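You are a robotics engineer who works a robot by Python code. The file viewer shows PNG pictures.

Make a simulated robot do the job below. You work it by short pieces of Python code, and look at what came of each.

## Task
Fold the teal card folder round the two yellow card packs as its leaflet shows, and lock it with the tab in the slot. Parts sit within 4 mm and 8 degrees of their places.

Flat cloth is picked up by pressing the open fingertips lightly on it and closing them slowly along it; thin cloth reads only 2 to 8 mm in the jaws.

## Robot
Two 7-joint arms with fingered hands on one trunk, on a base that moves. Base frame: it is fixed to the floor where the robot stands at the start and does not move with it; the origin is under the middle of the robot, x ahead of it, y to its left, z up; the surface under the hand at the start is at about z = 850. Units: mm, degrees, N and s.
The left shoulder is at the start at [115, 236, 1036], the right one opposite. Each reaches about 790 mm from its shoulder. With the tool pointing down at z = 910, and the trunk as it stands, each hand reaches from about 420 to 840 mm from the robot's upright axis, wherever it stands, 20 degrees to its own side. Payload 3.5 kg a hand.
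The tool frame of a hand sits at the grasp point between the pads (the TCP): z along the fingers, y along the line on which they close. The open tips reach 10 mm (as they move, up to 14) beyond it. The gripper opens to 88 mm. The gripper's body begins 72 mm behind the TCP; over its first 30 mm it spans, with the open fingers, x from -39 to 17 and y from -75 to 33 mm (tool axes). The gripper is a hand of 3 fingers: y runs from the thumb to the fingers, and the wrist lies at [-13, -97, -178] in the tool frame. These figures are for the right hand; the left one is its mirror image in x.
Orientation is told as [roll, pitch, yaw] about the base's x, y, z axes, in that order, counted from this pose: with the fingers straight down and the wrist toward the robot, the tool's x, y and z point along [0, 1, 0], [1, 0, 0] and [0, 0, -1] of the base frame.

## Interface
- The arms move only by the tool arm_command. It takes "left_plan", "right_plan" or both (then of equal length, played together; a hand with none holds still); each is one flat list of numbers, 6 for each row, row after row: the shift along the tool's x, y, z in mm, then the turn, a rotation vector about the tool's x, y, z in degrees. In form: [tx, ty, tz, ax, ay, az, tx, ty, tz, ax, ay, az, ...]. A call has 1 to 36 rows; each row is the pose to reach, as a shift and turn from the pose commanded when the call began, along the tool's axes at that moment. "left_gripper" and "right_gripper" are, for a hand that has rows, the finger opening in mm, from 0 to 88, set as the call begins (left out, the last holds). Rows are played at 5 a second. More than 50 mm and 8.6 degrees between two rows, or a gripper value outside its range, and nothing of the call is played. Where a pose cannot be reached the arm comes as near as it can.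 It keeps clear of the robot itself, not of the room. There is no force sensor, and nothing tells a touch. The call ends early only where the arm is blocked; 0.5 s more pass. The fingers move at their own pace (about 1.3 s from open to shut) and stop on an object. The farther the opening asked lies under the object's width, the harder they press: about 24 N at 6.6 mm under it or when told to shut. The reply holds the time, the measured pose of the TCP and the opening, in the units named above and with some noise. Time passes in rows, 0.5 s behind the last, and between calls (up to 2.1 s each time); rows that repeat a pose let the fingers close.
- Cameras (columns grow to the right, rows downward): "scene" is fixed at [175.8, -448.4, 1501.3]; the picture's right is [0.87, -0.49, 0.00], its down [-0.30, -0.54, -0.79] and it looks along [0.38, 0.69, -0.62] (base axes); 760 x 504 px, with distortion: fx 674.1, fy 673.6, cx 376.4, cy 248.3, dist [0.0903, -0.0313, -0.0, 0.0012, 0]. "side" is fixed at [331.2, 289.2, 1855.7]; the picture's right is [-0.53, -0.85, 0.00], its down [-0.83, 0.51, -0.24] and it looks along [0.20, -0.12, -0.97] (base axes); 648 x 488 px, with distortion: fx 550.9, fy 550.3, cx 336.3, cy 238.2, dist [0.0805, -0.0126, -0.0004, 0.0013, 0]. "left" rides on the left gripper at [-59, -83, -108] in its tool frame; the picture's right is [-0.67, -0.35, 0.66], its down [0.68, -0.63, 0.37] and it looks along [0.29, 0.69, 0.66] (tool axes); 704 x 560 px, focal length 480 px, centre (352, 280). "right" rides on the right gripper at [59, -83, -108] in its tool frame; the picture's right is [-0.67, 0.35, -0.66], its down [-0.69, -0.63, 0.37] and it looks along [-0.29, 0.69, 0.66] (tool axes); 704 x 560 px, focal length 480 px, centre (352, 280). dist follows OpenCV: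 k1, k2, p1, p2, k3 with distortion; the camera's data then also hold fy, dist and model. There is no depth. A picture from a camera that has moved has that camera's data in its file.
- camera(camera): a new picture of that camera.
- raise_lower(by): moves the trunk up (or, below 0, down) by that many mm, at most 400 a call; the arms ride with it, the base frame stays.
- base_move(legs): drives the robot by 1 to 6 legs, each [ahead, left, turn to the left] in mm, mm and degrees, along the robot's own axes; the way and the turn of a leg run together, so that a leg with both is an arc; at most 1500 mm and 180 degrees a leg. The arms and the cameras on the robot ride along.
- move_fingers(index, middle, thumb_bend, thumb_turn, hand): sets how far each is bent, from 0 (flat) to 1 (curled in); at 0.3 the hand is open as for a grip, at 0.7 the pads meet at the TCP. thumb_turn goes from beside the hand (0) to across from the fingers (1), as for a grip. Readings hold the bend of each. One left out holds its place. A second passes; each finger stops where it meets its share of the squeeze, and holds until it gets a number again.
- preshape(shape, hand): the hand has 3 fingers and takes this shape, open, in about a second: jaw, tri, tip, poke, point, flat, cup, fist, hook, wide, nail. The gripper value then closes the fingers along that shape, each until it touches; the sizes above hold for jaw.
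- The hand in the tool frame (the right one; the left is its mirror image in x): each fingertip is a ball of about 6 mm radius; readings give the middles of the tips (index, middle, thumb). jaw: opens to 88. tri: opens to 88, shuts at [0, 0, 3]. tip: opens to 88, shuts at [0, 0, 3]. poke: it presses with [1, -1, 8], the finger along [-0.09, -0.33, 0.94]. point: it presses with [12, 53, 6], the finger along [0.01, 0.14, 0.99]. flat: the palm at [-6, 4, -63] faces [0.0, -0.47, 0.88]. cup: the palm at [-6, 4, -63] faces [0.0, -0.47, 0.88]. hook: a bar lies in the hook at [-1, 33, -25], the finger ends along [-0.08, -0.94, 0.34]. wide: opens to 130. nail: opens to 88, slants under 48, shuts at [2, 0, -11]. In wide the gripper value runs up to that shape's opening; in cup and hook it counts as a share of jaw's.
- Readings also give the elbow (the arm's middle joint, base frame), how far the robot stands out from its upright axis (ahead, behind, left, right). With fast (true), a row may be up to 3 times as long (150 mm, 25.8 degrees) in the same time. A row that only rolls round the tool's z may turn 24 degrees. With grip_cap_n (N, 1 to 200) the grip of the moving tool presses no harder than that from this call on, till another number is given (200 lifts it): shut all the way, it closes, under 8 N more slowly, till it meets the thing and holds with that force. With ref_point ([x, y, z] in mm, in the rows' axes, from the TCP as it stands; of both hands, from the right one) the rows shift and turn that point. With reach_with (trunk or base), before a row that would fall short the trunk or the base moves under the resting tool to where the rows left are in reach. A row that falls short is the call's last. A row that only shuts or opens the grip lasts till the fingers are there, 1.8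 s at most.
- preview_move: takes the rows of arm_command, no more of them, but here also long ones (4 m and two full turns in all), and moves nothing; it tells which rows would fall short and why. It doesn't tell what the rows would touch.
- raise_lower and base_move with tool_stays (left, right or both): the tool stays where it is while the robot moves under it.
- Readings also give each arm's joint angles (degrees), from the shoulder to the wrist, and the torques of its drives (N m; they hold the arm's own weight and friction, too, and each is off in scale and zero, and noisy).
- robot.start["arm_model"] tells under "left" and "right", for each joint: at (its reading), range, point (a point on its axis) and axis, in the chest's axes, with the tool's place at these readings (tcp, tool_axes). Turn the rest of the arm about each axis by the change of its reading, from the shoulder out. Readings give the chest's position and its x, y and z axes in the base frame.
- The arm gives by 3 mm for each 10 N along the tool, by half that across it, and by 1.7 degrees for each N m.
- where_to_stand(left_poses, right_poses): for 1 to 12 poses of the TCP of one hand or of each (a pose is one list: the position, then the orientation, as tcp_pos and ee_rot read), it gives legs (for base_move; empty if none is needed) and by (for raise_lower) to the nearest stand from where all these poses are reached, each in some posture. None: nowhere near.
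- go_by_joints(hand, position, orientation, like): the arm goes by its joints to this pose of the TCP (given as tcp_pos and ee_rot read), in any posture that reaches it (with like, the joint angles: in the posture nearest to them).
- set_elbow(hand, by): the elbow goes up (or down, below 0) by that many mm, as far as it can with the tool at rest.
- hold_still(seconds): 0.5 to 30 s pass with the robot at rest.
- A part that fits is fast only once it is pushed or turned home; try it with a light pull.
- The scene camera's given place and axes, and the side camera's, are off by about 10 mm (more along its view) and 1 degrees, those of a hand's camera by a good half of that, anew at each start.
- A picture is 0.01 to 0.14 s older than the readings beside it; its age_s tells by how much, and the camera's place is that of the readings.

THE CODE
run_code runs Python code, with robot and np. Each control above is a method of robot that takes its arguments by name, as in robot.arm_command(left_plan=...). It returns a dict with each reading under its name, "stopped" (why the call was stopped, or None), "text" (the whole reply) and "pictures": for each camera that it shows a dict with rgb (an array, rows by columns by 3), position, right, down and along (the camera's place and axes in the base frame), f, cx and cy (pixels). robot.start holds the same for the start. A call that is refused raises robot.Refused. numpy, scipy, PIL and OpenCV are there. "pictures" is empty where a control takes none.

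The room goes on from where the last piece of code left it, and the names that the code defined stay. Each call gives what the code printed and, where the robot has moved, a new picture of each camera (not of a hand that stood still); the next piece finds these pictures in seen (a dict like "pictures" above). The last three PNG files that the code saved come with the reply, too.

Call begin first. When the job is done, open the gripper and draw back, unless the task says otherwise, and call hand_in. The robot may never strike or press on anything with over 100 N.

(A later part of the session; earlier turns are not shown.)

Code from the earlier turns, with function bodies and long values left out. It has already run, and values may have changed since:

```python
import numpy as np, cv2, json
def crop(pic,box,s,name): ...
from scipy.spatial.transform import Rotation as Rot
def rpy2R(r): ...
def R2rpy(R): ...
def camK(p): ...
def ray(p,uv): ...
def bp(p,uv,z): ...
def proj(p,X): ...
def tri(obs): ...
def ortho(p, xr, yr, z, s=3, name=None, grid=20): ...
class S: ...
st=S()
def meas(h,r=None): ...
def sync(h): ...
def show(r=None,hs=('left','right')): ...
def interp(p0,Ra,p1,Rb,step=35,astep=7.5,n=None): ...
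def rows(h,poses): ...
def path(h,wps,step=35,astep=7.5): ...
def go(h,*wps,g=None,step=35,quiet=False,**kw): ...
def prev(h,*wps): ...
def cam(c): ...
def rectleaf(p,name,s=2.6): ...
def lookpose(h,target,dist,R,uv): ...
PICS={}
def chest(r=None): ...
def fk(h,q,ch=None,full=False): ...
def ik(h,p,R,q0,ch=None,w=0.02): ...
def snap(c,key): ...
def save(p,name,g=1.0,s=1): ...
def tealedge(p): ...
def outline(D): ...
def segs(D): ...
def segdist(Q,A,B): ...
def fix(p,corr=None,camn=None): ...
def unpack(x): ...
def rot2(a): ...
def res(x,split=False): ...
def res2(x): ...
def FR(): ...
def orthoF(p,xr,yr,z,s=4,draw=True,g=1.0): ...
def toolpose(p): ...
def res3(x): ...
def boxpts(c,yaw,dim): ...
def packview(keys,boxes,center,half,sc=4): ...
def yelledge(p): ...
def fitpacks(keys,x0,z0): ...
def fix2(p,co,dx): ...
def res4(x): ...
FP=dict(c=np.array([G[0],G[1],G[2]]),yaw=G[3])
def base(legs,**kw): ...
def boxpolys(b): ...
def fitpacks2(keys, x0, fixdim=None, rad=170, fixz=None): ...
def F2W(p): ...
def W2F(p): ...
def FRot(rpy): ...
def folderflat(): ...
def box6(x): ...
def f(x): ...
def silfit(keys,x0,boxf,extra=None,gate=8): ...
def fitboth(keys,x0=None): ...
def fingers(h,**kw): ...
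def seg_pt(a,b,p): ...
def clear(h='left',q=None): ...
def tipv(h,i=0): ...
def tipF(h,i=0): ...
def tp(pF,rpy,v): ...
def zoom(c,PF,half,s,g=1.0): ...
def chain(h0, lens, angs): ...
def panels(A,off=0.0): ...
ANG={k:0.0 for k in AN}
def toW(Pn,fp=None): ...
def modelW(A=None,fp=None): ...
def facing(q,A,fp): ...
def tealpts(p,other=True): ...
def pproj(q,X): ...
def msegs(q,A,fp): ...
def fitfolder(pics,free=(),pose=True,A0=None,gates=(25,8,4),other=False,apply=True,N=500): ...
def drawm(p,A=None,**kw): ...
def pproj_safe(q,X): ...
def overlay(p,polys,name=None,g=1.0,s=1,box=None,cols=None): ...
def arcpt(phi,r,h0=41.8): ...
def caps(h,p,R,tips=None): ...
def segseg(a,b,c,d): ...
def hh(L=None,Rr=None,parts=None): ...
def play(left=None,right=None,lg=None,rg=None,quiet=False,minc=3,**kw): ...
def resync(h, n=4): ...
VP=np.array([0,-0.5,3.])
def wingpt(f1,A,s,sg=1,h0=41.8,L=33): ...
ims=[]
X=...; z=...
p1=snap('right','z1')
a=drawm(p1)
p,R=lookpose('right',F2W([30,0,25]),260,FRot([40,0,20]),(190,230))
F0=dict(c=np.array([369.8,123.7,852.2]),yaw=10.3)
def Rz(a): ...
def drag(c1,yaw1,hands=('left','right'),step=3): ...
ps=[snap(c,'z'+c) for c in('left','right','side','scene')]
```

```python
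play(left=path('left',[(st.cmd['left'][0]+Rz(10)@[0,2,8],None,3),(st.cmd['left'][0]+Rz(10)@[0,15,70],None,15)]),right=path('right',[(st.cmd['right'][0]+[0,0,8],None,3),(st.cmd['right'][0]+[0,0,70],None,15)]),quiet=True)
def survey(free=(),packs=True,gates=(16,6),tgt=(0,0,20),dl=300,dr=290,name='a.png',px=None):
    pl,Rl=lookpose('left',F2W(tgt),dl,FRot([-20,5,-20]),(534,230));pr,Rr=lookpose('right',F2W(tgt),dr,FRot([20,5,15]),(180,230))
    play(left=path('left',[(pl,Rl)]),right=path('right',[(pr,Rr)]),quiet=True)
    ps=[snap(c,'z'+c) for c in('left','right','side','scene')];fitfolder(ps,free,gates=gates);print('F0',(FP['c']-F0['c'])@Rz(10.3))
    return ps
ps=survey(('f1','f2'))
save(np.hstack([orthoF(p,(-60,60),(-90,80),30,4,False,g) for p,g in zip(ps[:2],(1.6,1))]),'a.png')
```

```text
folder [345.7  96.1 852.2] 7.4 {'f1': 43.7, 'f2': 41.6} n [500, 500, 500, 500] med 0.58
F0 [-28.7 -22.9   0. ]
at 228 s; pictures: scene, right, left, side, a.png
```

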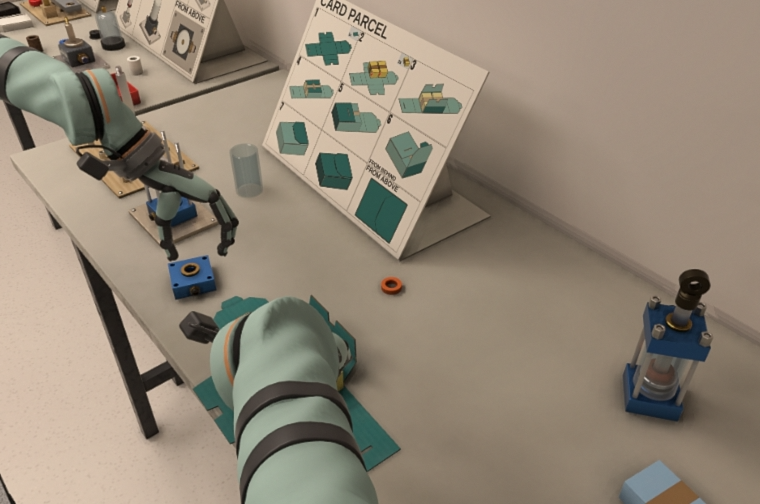

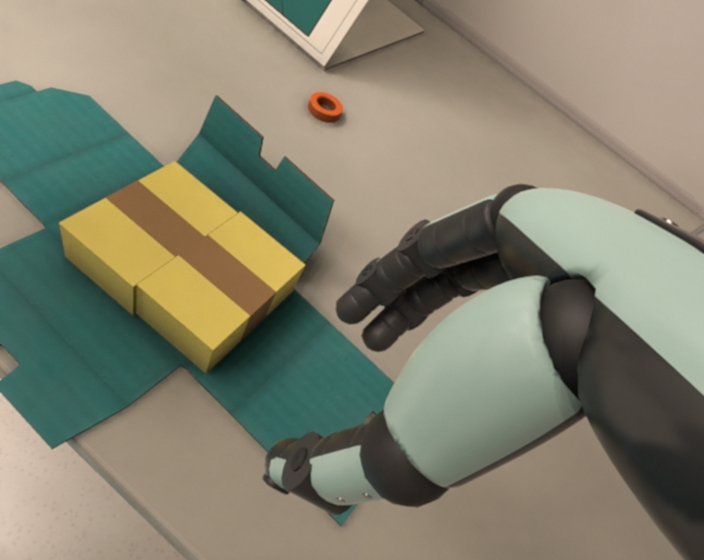

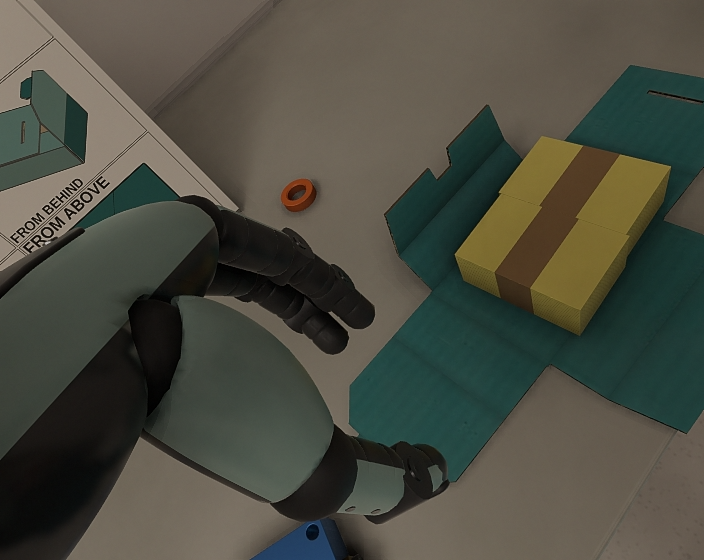

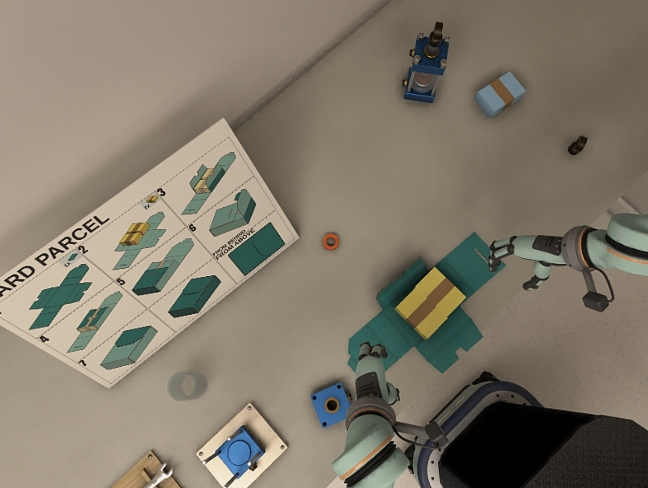

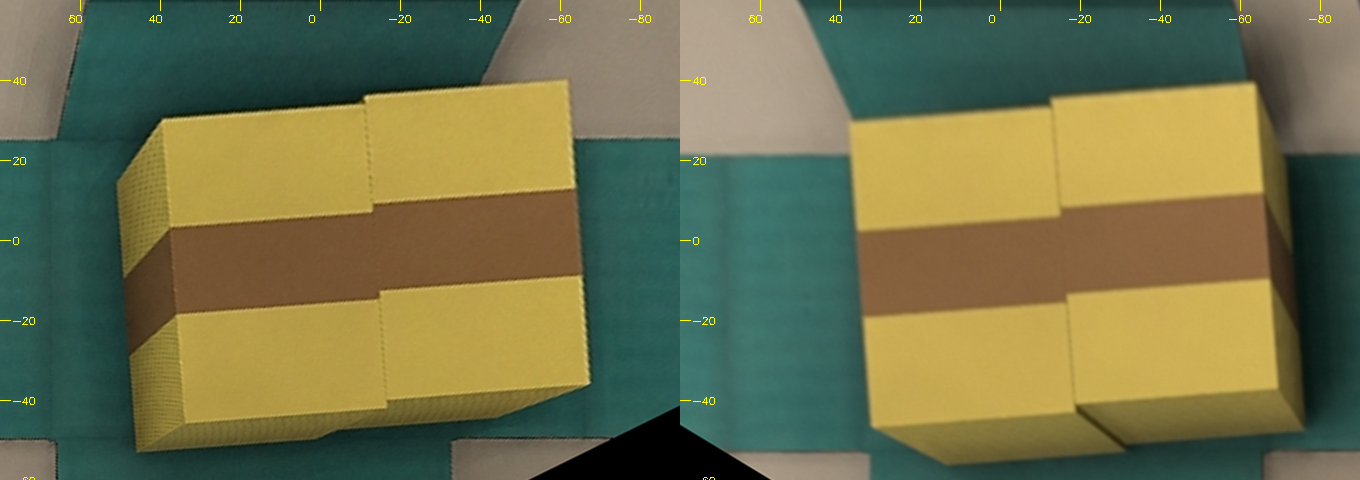

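```python
play(left=path('left',[(F2W([0,118,60]),FRot([0,0,0]))]),right=path('right',[(F2W([0,-125,60]),FRot([0,0,0]))]),lg=88,rg=88,quiet=True)
play(left=[st.cmd['left']]*2,right=[st.cmd['right']]*2,quiet=True)
print(st.r['left_fingertips'],st.r['right_fingertips'],clear())
play(left=path('left',[(F2W([0.7,118,14]),None,12),(F2W([0.7,118,6]),None,2)]),right=path('right',[(F2W([0,-125,14]),None,12),(F2W([0,-125,6]),None,2)]),quiet=True)
for h in('left','right'): print([tipF(h,i).round(1) for i in range(3)],st.r[h+'_joint torques'])
play(left=[st.cmd['left']]*6,right=[st.cmd['right']]*6,lg=60,rg=60,grip_cap_n=4,quiet=True)
for h in('left','right'): print([tipF(h,i).round(1) for i in range(3)],st.r[h+'_joint torques'],st.r[h+'_finger_gap'])
```

```text
[[-4.6, 49.0, 2.0], [8.9, 50.7, 2.3], [-0.2, -49.6, 1.6]] [[5.2, 45.7, 2.7], [-10.6, 49.3, 3.1], [-0.6, -49.7, 0.8]] 156
[array([ 49. , 113.4,   5.1]), array([ 50.7, 126.9,   4.8]), array([-49.6, 117.9,   4.9])] [12.34, 3.36, 5.54, 0.92, -0.04, -0.03, -0.02]
[array([  45.7, -118.9,    3.5]), array([  51.2, -133.8,    3.1]), array([ -49.7, -124.9,    4.6])] [8.68, 3.12, 5.6, 0.27, -0.04, 0.0, 0.03]
[array([ 37.9, 112.3,   3.9]), array([ 40.9, 126.2,   4.6]), array([-39.4, 117. ,   4.7])] [11.25, 3.76, 4.68, 0.35, -0.11, 0.05, -0.06] 66.9
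[array([  44.5, -118.8,    4.1]), array([  43.9, -132.3,    4.2]), array([ -38.2, -123.8,    5. ])] [8.04, 3.13, 4.55, 0.29, 0.18, 0.07, -0.01] 71.3
at 235 s; pictures: scene, right, left, side
```

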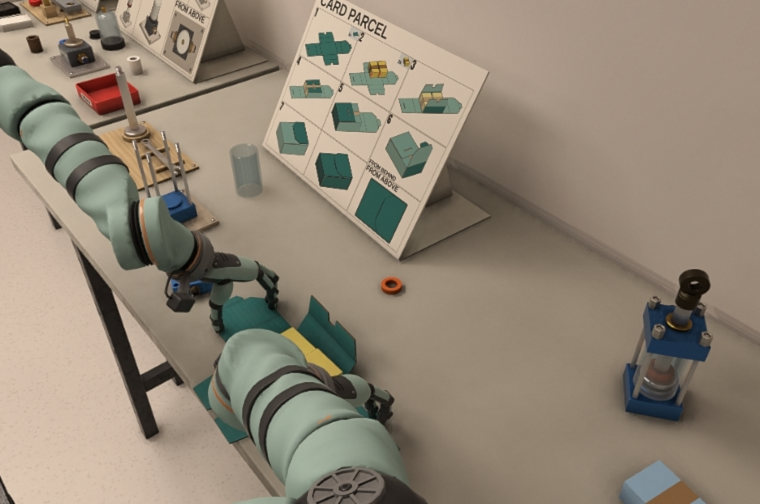

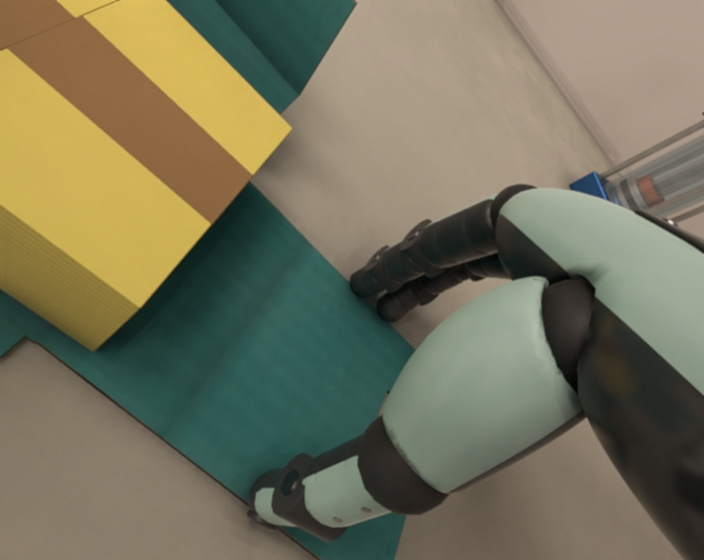

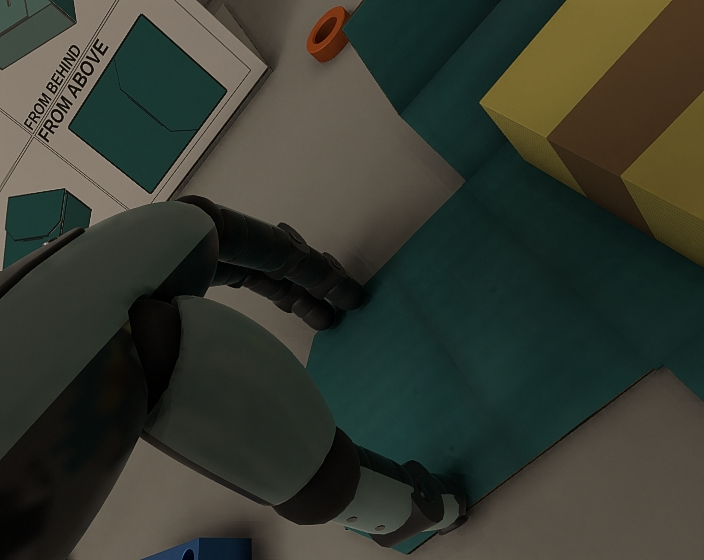

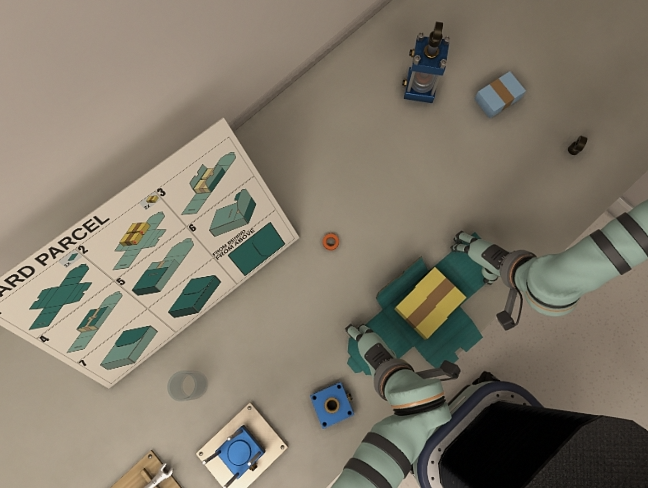

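```python
play(left=[st.cmd['left']]*3,right=[st.cmd['right']]*3,quiet=True)
for h in('left','right'): print([tipF(h,i).round(1) for i in range(3)],st.r[h+'_joint torques'],st.r[h+'_finger_gap'])
c_old=FP['c'].copy()
drag(F0['c']+Rz(10.3)@[-40,-48,0],10.3,step=2)
play(left=path('left',[(st.cmd['left'][0]+[0,0,8],None,3),(st.cmd['left'][0]+[0,0,70],None,15)]),right=path('right',[(st.cmd['right'][0]+[0,0,8],None,3),(st.cmd['right'][0]+[0,0,70],None,15)]),quiet=True)
FP['c']=(FP['c']+c_old)/2;FP['yaw']=9
ps=survey(gates=(50,25,10,5))
save(np.hstack([orthoF(p,(-60,60),(-90,80),30,4,False,g) for p,g in zip(ps[:2],(1.6,1))]),'a.png')
```

```text
[array([ 37.9, 112.3,   3.9]), array([ 40.9, 126.2,   4.6]), array([-39.4, 117. ,   4.7])] [11.36, 3.62, 4.74, 0.27, -0.09, 0.04, -0.06] 66.9
[array([  44.5, -118.8,    4.1]), array([  43.9, -132.3,    4.2]), array([ -38.2, -123.8,    5. ])] [8.3, 3.17, 4.64, 0.37, 0.21, 0.03, -0.03] 71.3
folder [342.3  69.6 852.2] 10.0 {} n [500, 500, 500, 474] med 0.51
F0 [-36.7 -48.3   0. ]
at 242 s; pictures: scene, right, left, side, a.png
```

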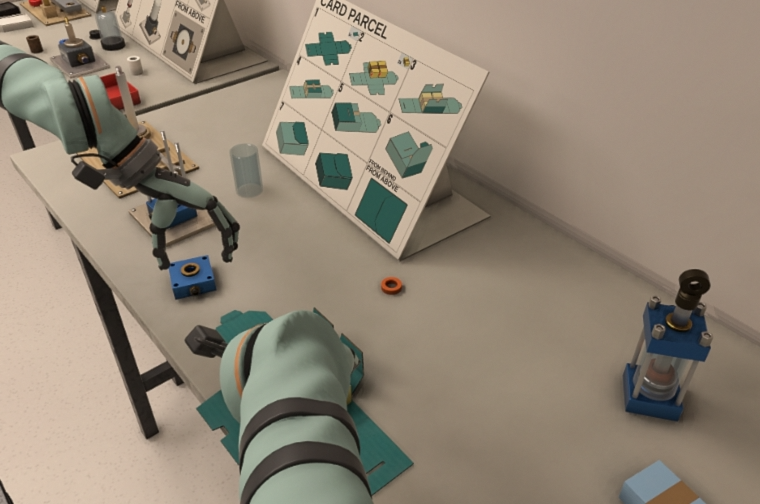

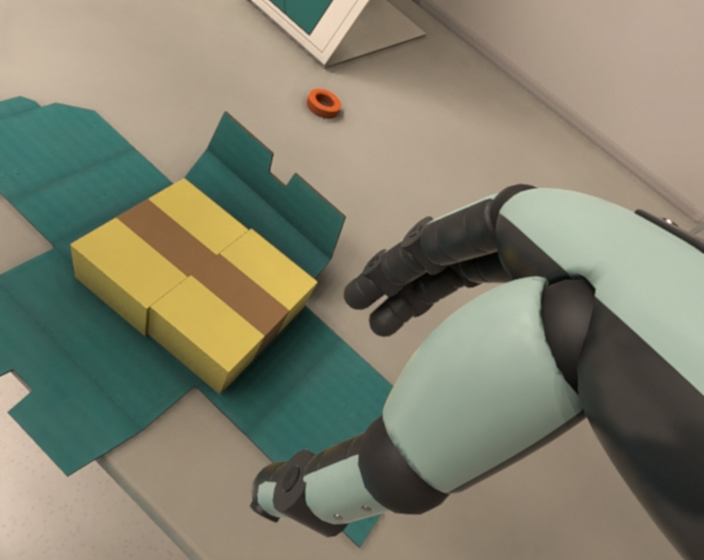

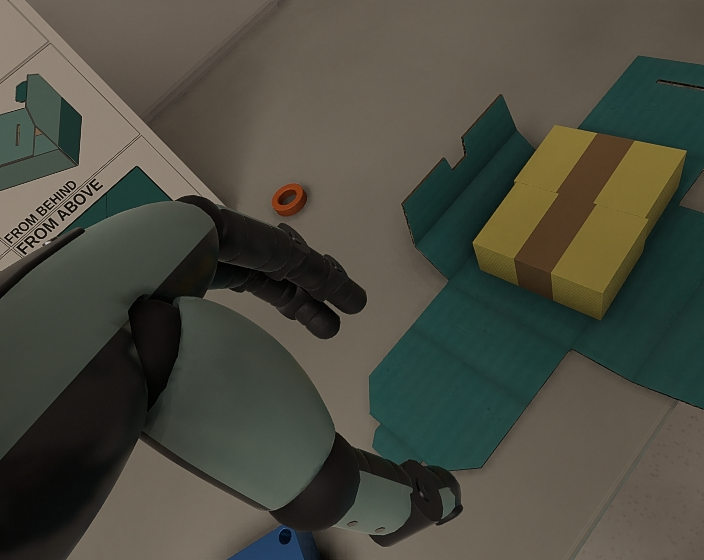

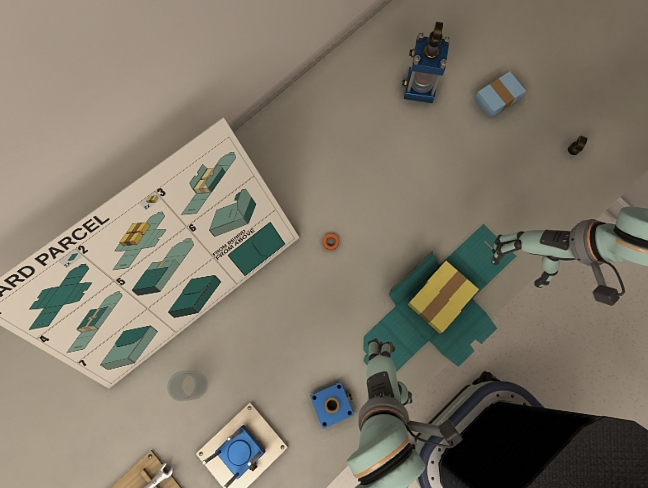

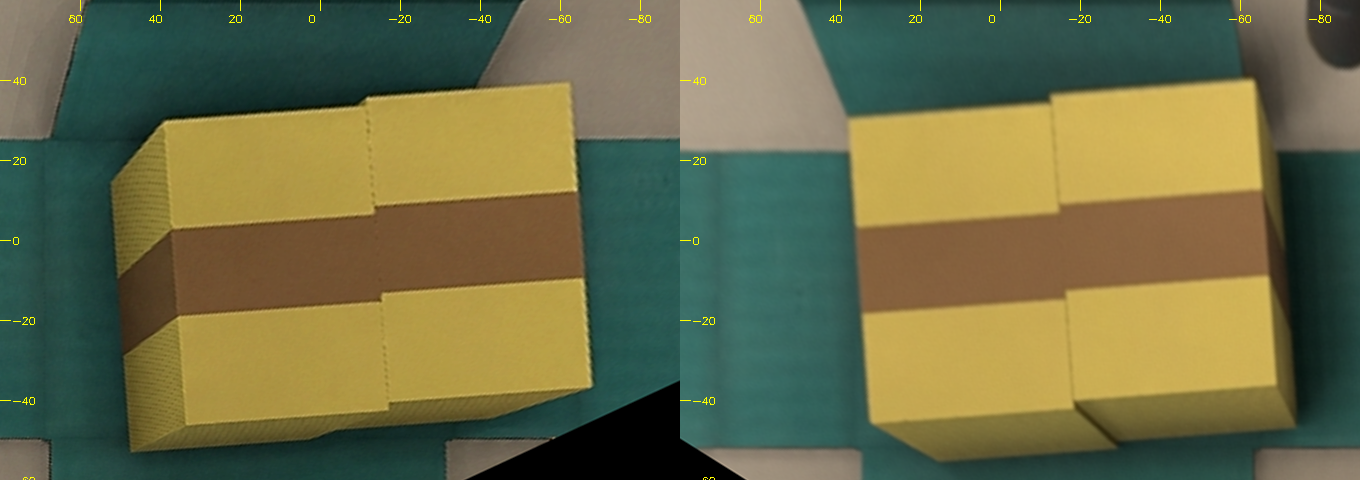

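```python
pr,Rr=lookpose('right',F2W([0,0,20]),330,FRot([35,0,15]),(180,230));go('right',(pr,Rr),quiet=True)
def movepack(h,src,dst,zg=20):
    go(h,(F2W([src[0]+0.3,src[1],70]),FRot([0,0,src[2]])),(F2W([src[0]+0.3,src[1],zg]),None,10),g=88,quiet=True)
    play(**{h:[st.cmd[h]]*4,h[0]+'g':0},grip_cap_n=8,quiet=True);print(st.r[h+'_fingertips'],st.r[h+'_finger_gap'])
    go(h,(F2W([src[0]+0.3,src[1],zg+4]),None,2),(F2W([dst[0]+0.3,dst[1],zg+4]),FRot([0,0,dst[2]]),4),quiet=True)
def putpack(h,dst,zg=20):
    go(h,(F2W([dst[0]+0.3,dst[1],zg+3]),FRot([0,0,dst[2]])),(F2W([dst[0]+0.3,dst[1],zg-0.3]),None,1.5),quiet=True)
    play(**{h:[st.cmd[h]]*3,h[0]+'g':88},quiet=True)
    go(h,(F2W([dst[0]+0.3,dst[1],75]),None,12),quiet=True)
movepack('left',(-6.5,10.2,-3.9),(0,29.8,0))
snap('left','h2a');snap('right','h2b')
x=silfit(['h2a','h2b'],np.array([76.3,50.7,30,0,29.8,19,0,0,0.]),box6,lambda x:np.repeat(x[:3]-[76.3,50.7,30],200)*0.5,gate=10);print(x)
save(np.hstack([overlay(PICS['h2a'],boxpolys(box6(x))+list(facing(fix(PICS['h2a']),ANG,FP).values()),g=1.6),overlay(PICS['h2b'],boxpolys(box6(x))+list(facing(fix(PICS['h2b']),ANG,FP).values()))]),'a.png')
```

```text
[[-5.2, 46.2, 2.8], [9.2, 41.0, 4.1], [0.3, -43.0, 3.0]] 73.9
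[77.3 51.1 29.7  2.3 33.6 15.4  1.7 -0.1  5.7]
at 250 s; pictures: scene, right, left, side, a.png
```

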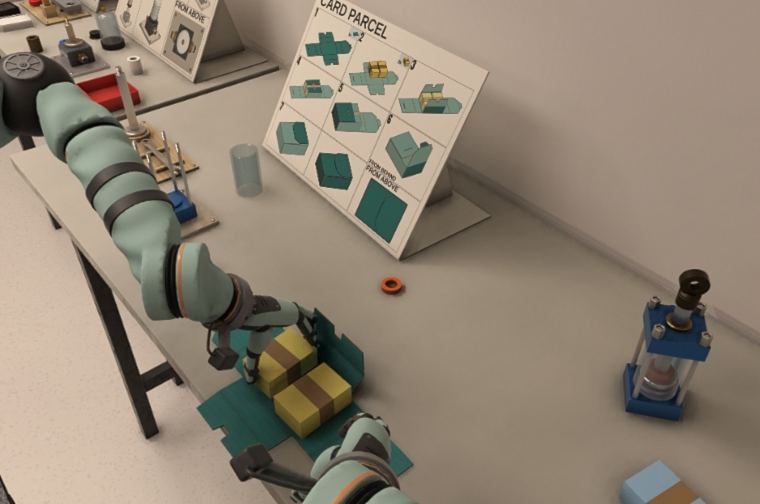

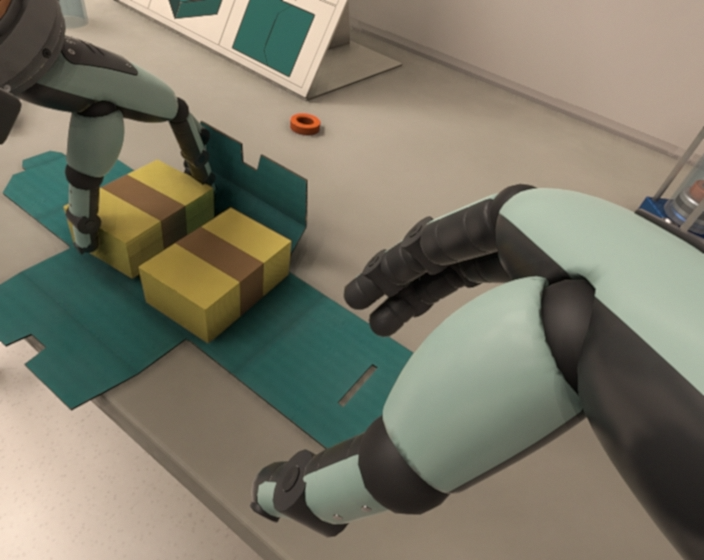

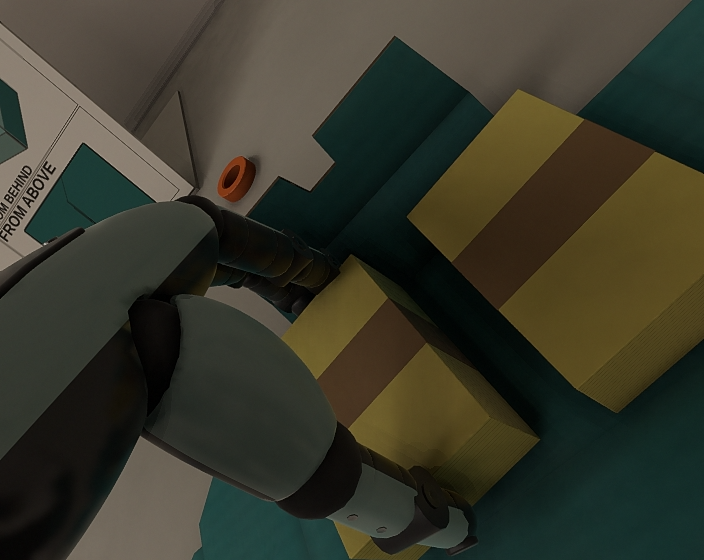

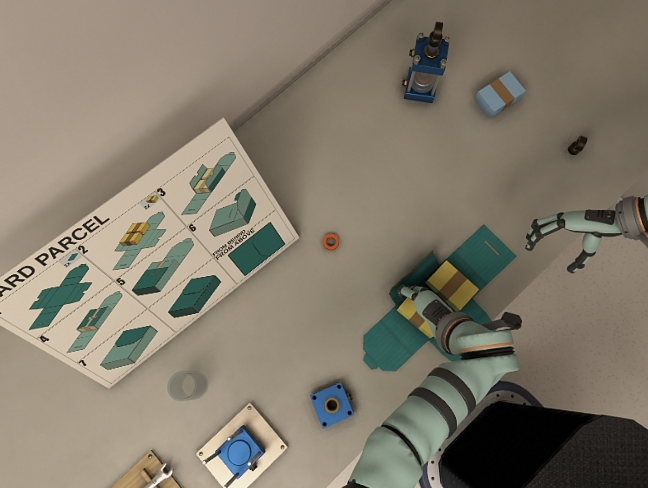

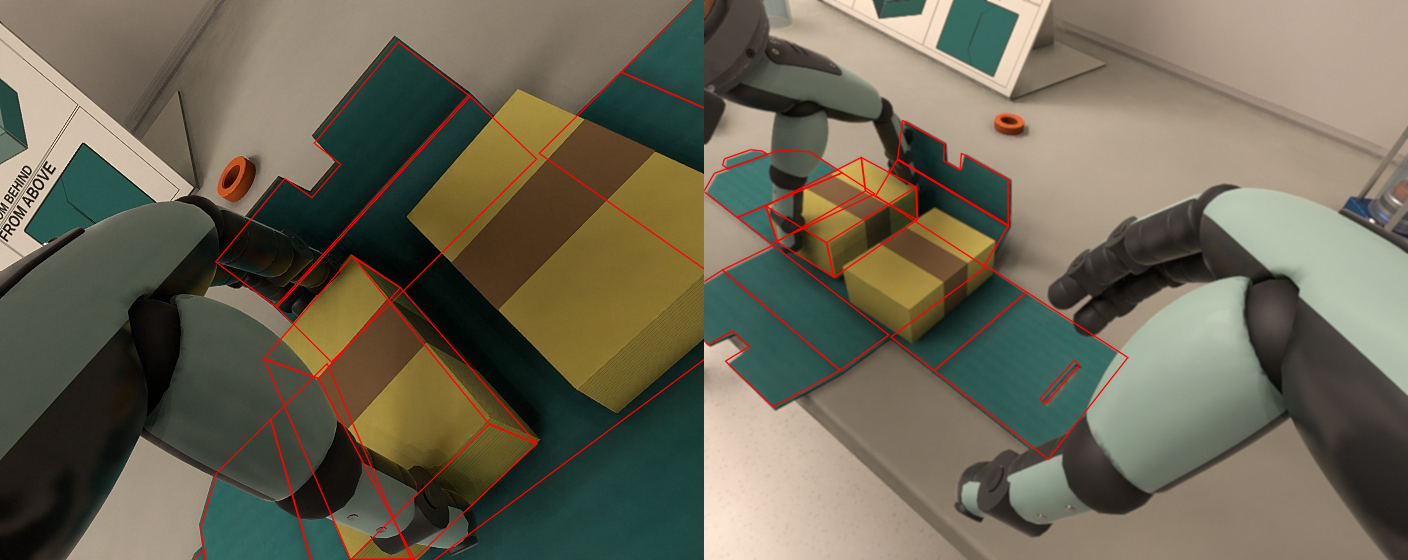

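```python
def correct(h,x,tgt,zt):
    p,R=st.cmd[h];c=F2W(x[3:6]);Q=Rz(tgt[2]-x[8])
    return (F2W([tgt[0],tgt[1],zt])+Q@(p-c),Q@R)
def heldfit(x0):
    snap('left','h2a');snap('right','h2b')
    x=silfit(['h2a','h2b'],np.array(x0,float),box6,lambda x:np.repeat(x[:3]-[76.3,50.7,30],200)*0.5,gate=10);print(x);return x
print(W2F(meas('left')[0]),W2F(st.cmd['left'][0]),st.r['left_fingertips'])
go('left',(st.cmd['left'][0]+[0,0,3],None),quiet=True);x[5]+=3
go('left',correct('left',x,(0,29.8,0),18.5)+(1.5,),quiet=True)
x=heldfit([76.3,50.7,30,0,29.8,18.5,1,0,0]);print(st.r['left_fingertips'])
if abs(x[8])<4:
    p,R=correct('left',x,(0,29.8,0),x[5]);go('left',(p,R),(p+[0,0,14.7-x[5]],R,1.5),quiet=True)
    play(left=[st.cmd['left']]*3,lg=88,quiet=True);go('left',(st.cmd['left'][0]+[0,0,60],None,12),quiet=True)
    ps=survey(('f1','f2'))
    save(np.hstack([orthoF(p,(-60,60),(-90,80),30,4,False,g) for p,g in zip(ps[:2],(1.6,1))]),'a.png')
```

```text
[ 2.1 28.9 23.1] [ 0.3 29.8 24. ] [[-5.2, 47.0, 2.4], [9.2, 41.0, 4.1], [0.0, -44.9, 2.7]]
[76.9 51.4 30.3 -0.6 29.8 20.2  4.  -0.1  2.2]
[[-5.2, 47.0, 2.4], [9.2, 41.0, 4.1], [0.0, -44.9, 2.7]]
folder [342.3  69.7 852.2] 9.7 {'f1': 41.2, 'f2': 44.3} n [500, 500, 500, 500] med 0.48
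F0 [-36.7 -48.2   0. ]
at 260 s; pictures: scene, right, left, side, a.png
```

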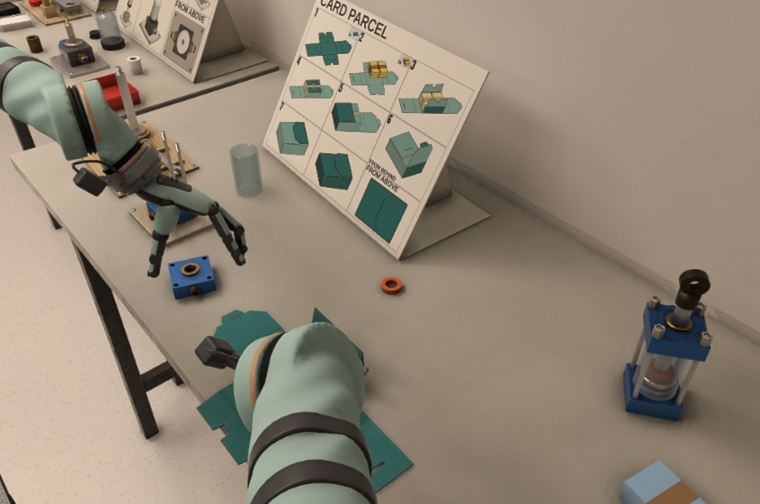

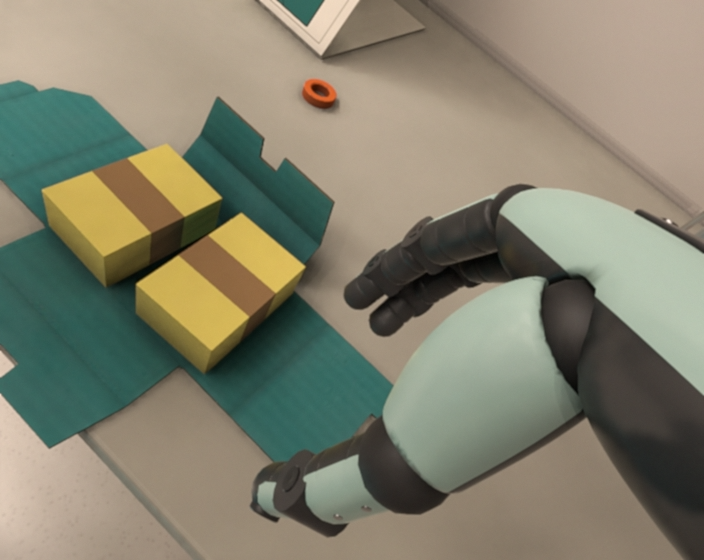

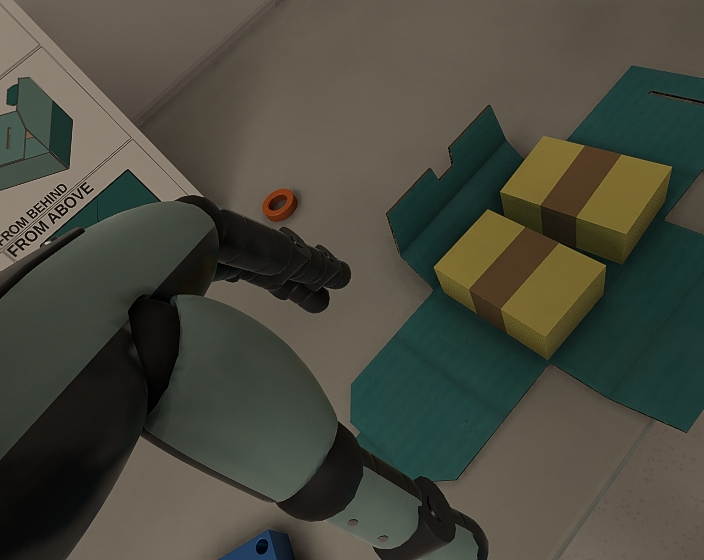

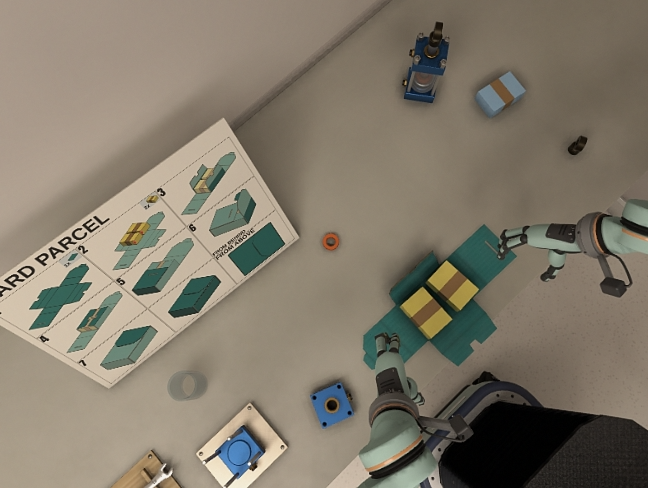

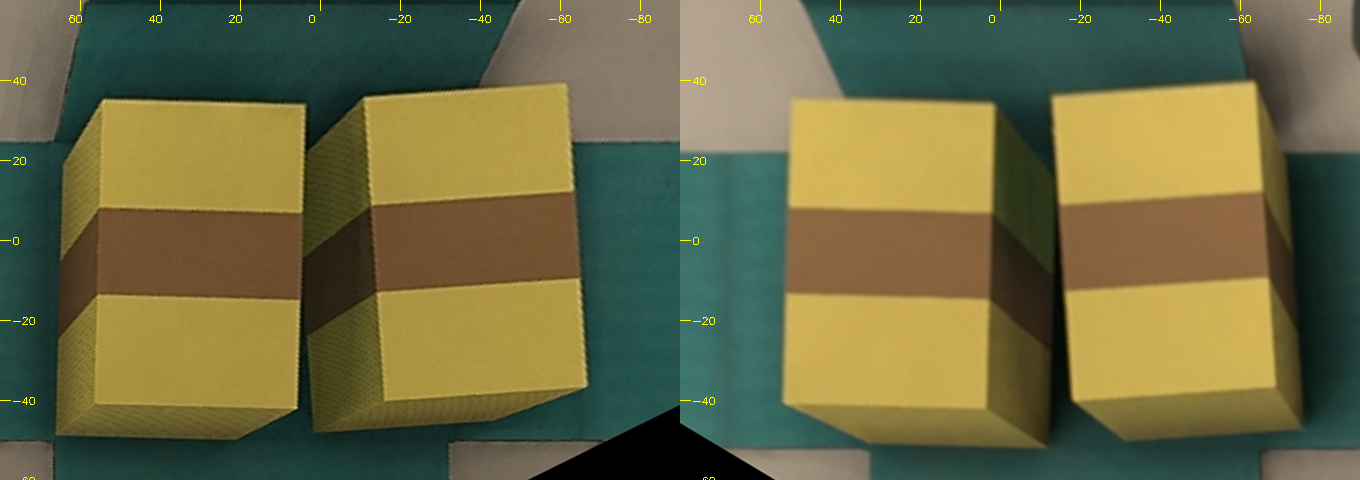

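```python
pl,Rl=lookpose('left',F2W([0,-15,20]),340,FRot([-35,0,-15]),(534,230));go('left',(pl,Rl),quiet=True);print(clear())
src=(-0.2,-40,-3.8);h='right'
go(h,(F2W([src[0],src[1]+1,70]),FRot([0,0,src[2]])),(F2W([src[0],src[1]+1,20]),None,10),g=88,quiet=True)
play(right=[st.cmd[h]]*5,rg=0,grip_cap_n=12,quiet=True);print(st.r[h+'_fingertips'],st.r[h+'_finger_gap'])
go(h,(F2W([src[0],src[1]+1,27]),None,2),(F2W([0,-29,27]),FRot([0,0,0]),3),quiet=True);print(st.r[h+'_fingertips'])
x=heldfit([76.3,50.7,30,0,-30,21,0,0,0])
if abs(x[8])<6:
    p,R=correct(h,x,(0,-29.8,0),x[5]);go(h,(p,R,2),quiet=True)
    x=heldfit([76.3,50.7,30,0,-29.8,x[5],x[6],x[7],0])
    p,R=correct(h,x,(0,-29.8,0),x[5]);go(h,(p,R),(p+[0,0,14.5-x[5]],R,1.5),quiet=True)
    play(right=[st.cmd[h]]*3,rg=88,quiet=True);go(h,(st.cmd[h][0]+[0,0,60],None,12),quiet=True)
    ps=survey(('f1','f2'))
    save(np.hstack([orthoF(p,(-60,60),(-90,80),29,4,False,g) for p,g in zip(ps[:2],(1.6,1))]),'a.png');bb=fitboth(['zleft','zright'])
```

```text
142
[[5.7, 42.8, 3.1], [-8.4, 44.0, 2.8], [-0.1, -42.2, 2.8]] 74.2
[[5.7, 42.8, 3.1], [-8.4, 44.0, 2.8], [-0.1, -42.2, 2.8]]
[ 76.8  51.   29.9   0.  -26.4  24.4  -3.6   1.5  -1.1]
[ 77.   50.6  30.1   2.4 -33.4  22.8  -0.3   0.6   7.9]
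folder [343.   69.  852.2] 9.6 {'f1': 39.6, 'f2': 37.1} n [500, 500, 500, 500] med 0.48
F0 [-36.2 -49.    0. ]
packs [-2.7 28.8 -0.1] -1.4 [ -0.2 -29.7  -0.1] 0.7
at 275 s; pictures: scene, right, side, a.png
```

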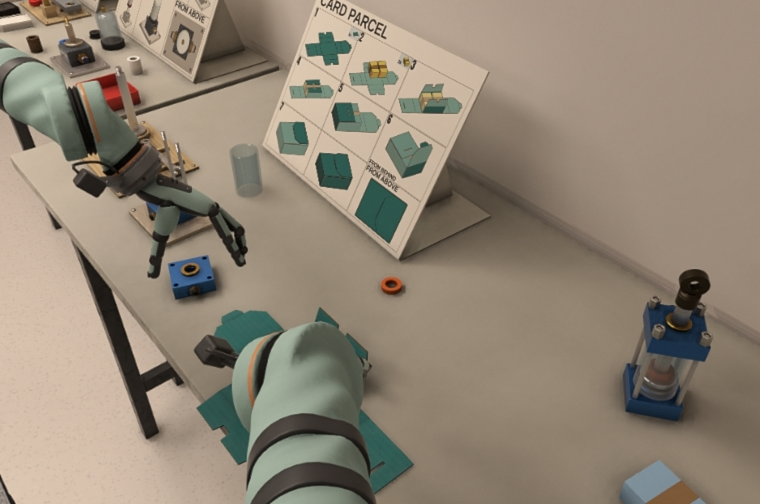

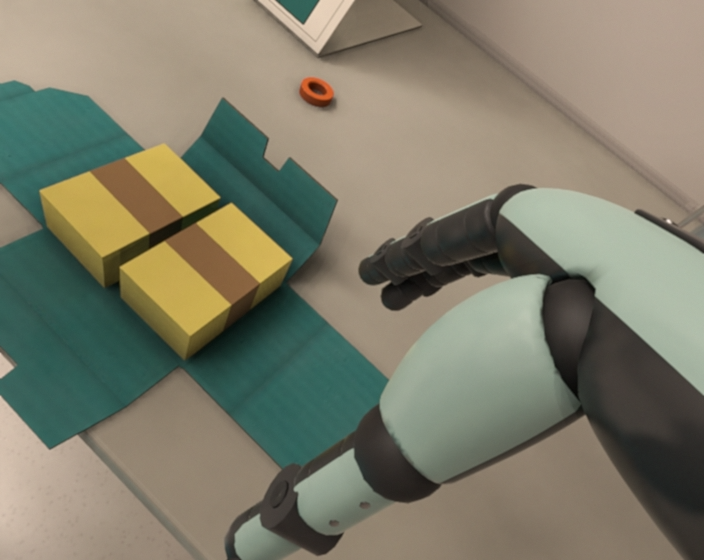

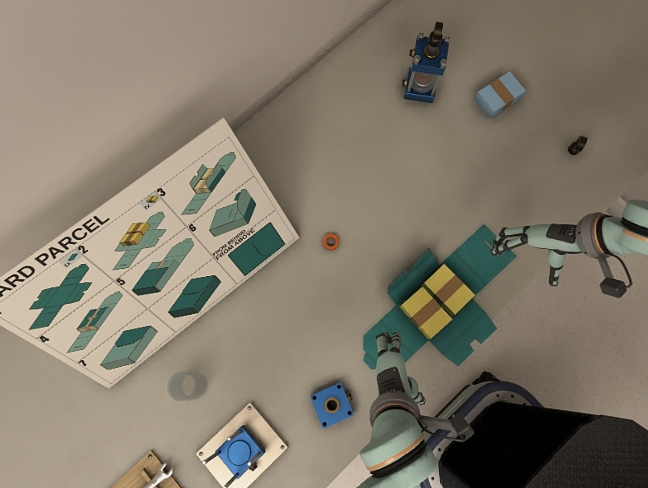

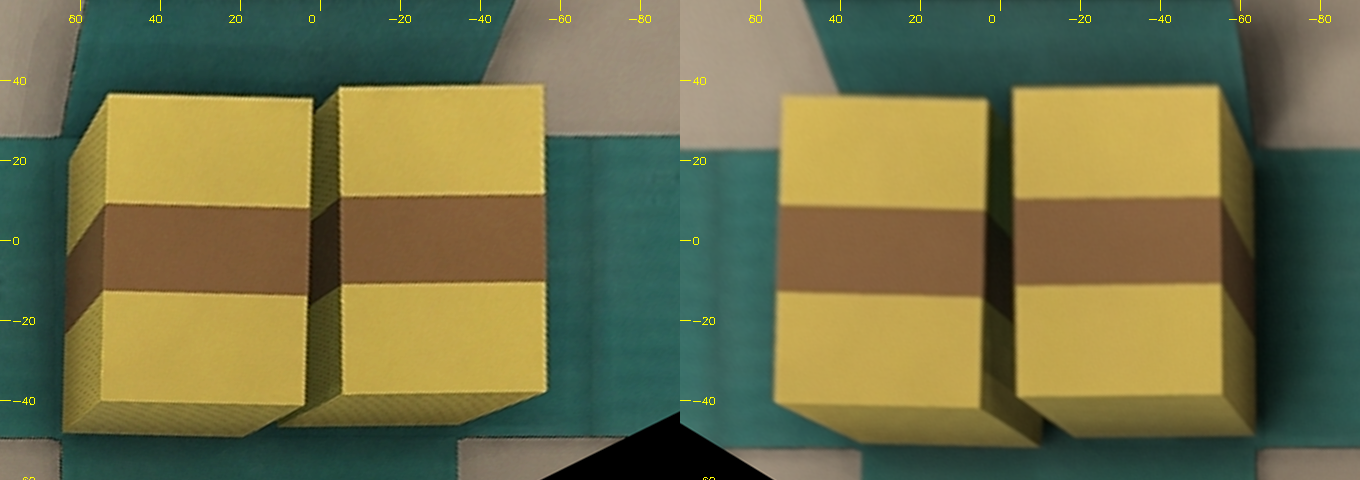

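```python
pr,Rr=lookpose('right',F2W([0,10,20]),300,FRot([30,5,15]),(180,230));go('right',(pr,Rr),quiet=True)
go('left',(F2W([-3.5,29.5,70]),FRot([0,0,-1.4])),(F2W([-3.5,29.5,24]),None,10),g=88,quiet=True)
play(left=[st.cmd['left']]*6,lg=0,grip_cap_n=12,quiet=True);print(st.r['left_fingertips'])
def fitone(i,x0,keys=('h2a','h2b')):
    snap('left','h2a');snap('right','h2b')
    x=silfit(list(keys),np.array([76.3,50.7,30,x0[0],x0[1],14.7,0,0,x0[2]]),box6,lambda x:np.repeat(np.r_[x[:3]-[76.3,50.7,30],x[5]-14.7,x[6:8]],300)*0.5,gate=7);print(x);return x
x=fitone(0,(-2.7,28.8,-1.4))
p,R=correct('left',x,(0,30,0),x[5]+0.5);go('left',(p,R,1),quiet=True)
x=fitone(0,(0,30,0))
save(np.hstack([overlay(PICS['h2a'],boxpolys(box6(x)),g=1.6),overlay(PICS['h2b'],boxpolys(box6(x)))]),'a.png')
```

```text
[[-4.3, 40.7, 3.4], [9.4, 41.9, 2.5], [-0.1, -41.7, 3.1]]
[76.6 50.9 29.7 -1.6 29.5 14.5  0.1  0.1 -0.9]
[76.7 51.1 30.   0.3 29.4 14.9 -0.1  0.1 -0.5]
at 281 s; pictures: scene, right, left, side, a.png
```

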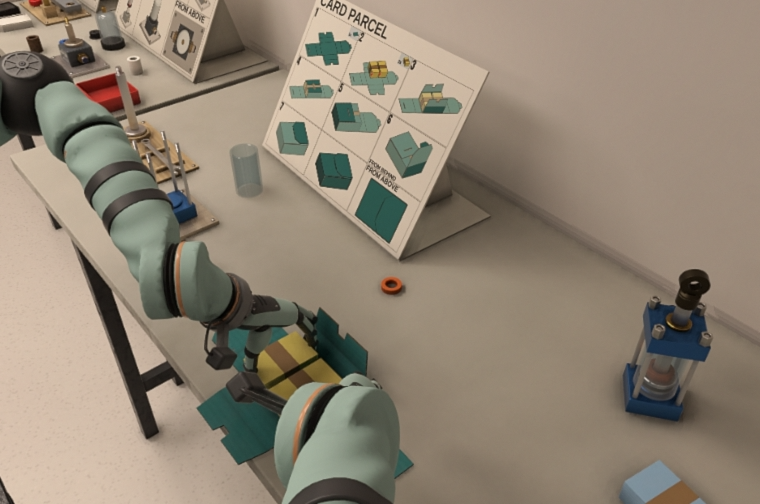

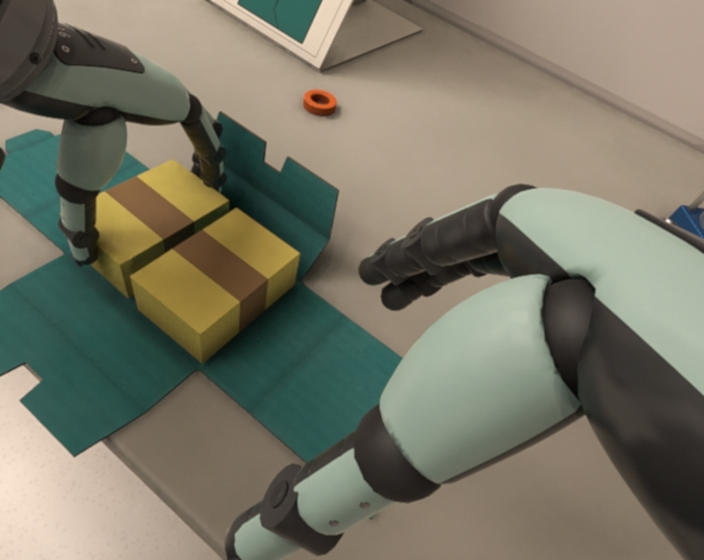

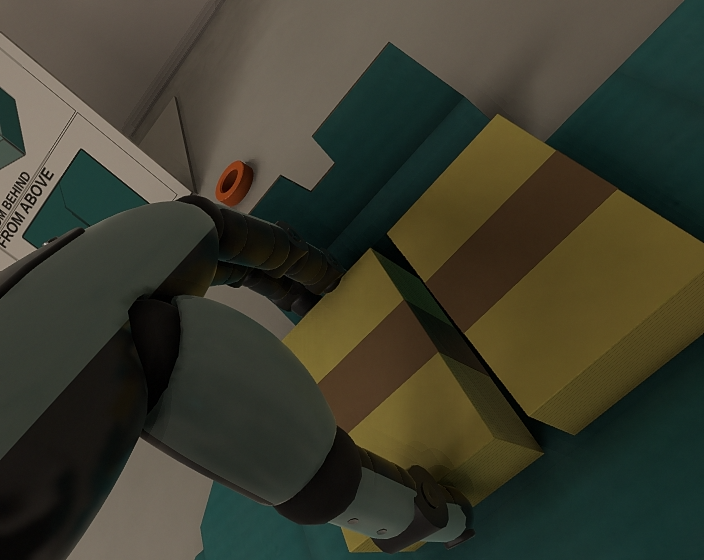

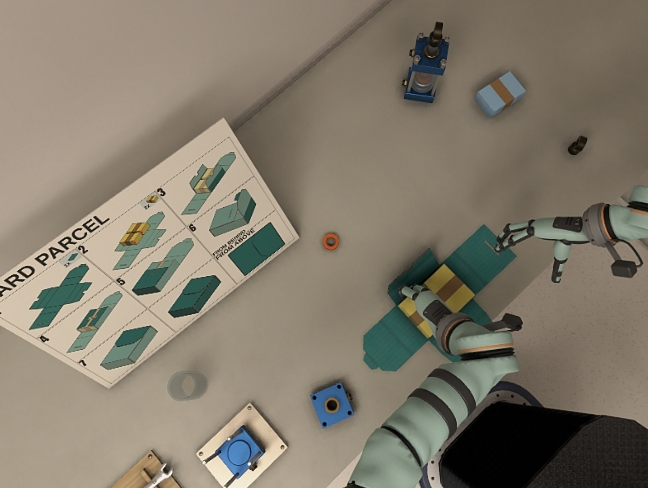

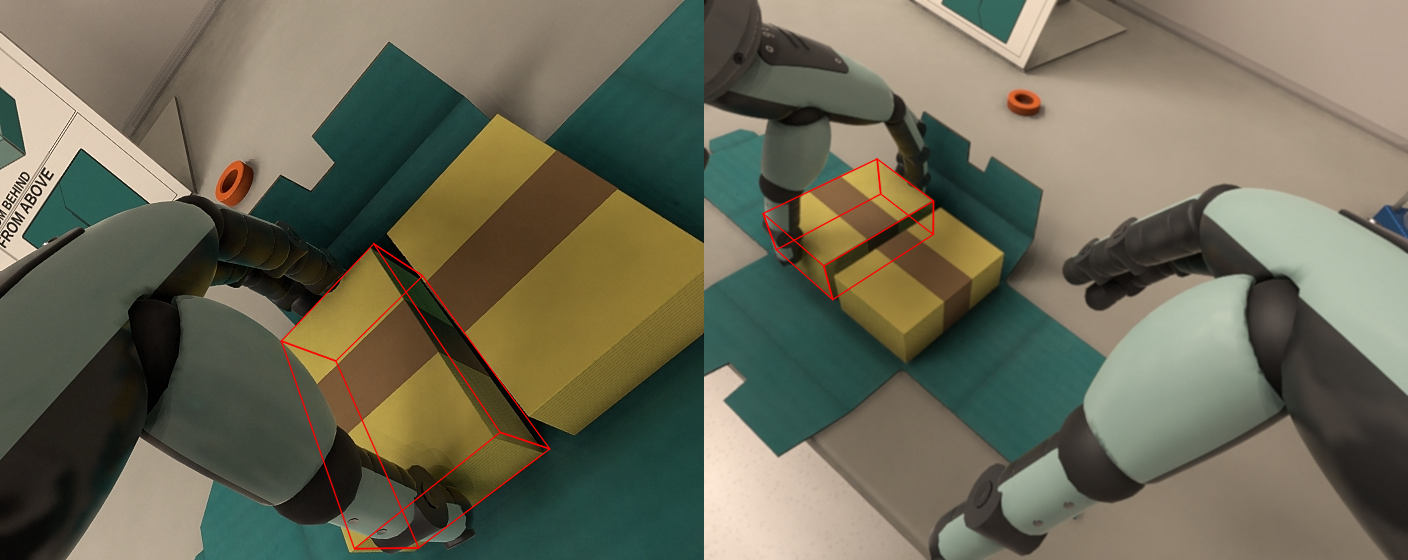

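```python
play(left=[st.cmd['left']]*3,lg=86,quiet=True);go('left',(st.cmd['left'][0]+[0,0,60],None,12),quiet=True)
ps=survey(('f1','f2'));bb=fitboth(['zleft','zright'])
go('left',(F2W([0,118,50]),FRot([-30,0,0])),g=58,quiet=True);play(left=[st.cmd['left']]*2,quiet=True)
VL=tipv('left',0).copy();print(st.r['left_fingertips'])
R=FRot([-30,0,0]);low=min((R@np.array(t))[2] for t in st.r['left_fingertips']);print(low)
go('left',(F2W([0,118,12-low]),R,10),(F2W([0,118,0.5-low]),R,2),quiet=True);print([tipF('left',i).round(1) for i in range(3)],st.r['left_joint torques'],clear())
VT=tipv('right',2).copy();print(VT)
RP=[0,-50,0]
prev('right',tp([-125,-28,60],RP,VT),tp([-125,-28,-15],RP,VT),tp([-103,-28,-15],RP,VT),tp([-38,-28,58],RP,VT),tp([-15,-28,40],RP,VT));
```

```text
folder [342.2  70.  852.2] 9.8 {'f1': 39.8, 'f2': 37.0} n [500, 500, 500, 500] med 0.33
F0 [-36.8 -47.8   0. ]
packs [ 0.2 29.7 -0. ] -0.9 [ -0.5 -29.6  -0. ] 0.6
[[-4.6, 35.2, 3.8], [9.2, 34.9, 2.4], [0.1, -35.4, 3.2]]
-6.678460969082652
[array([ 34.7, 113.1,  12. ]), array([ 34.4, 124.6,   7.1]), array([-35.9, 117. ,   8.8])] [5.59, 3.7, 1.18, 1.21, 1.06, -0.25, -0.08] 112
[  0.3 -50.2   1. ]
right hand would fall short: row 1, 2, 3, 4, 5 (row 1: joint 4, 5 at its end (1 is at the shoulder); short by 74.0 mm and 43.0 degrees; another posture of the arm reaches the last pose; with reach_with the robot looks for a place from which the rows are in reach)
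right fingertips at the last pose, as now bent (base frame): [[396.0, 56.0, 968.0], [399.0, 42.0, 967.0], [333.0, 40.0, 892.0]]
at 291 s; pictures: scene, right, left, side
```

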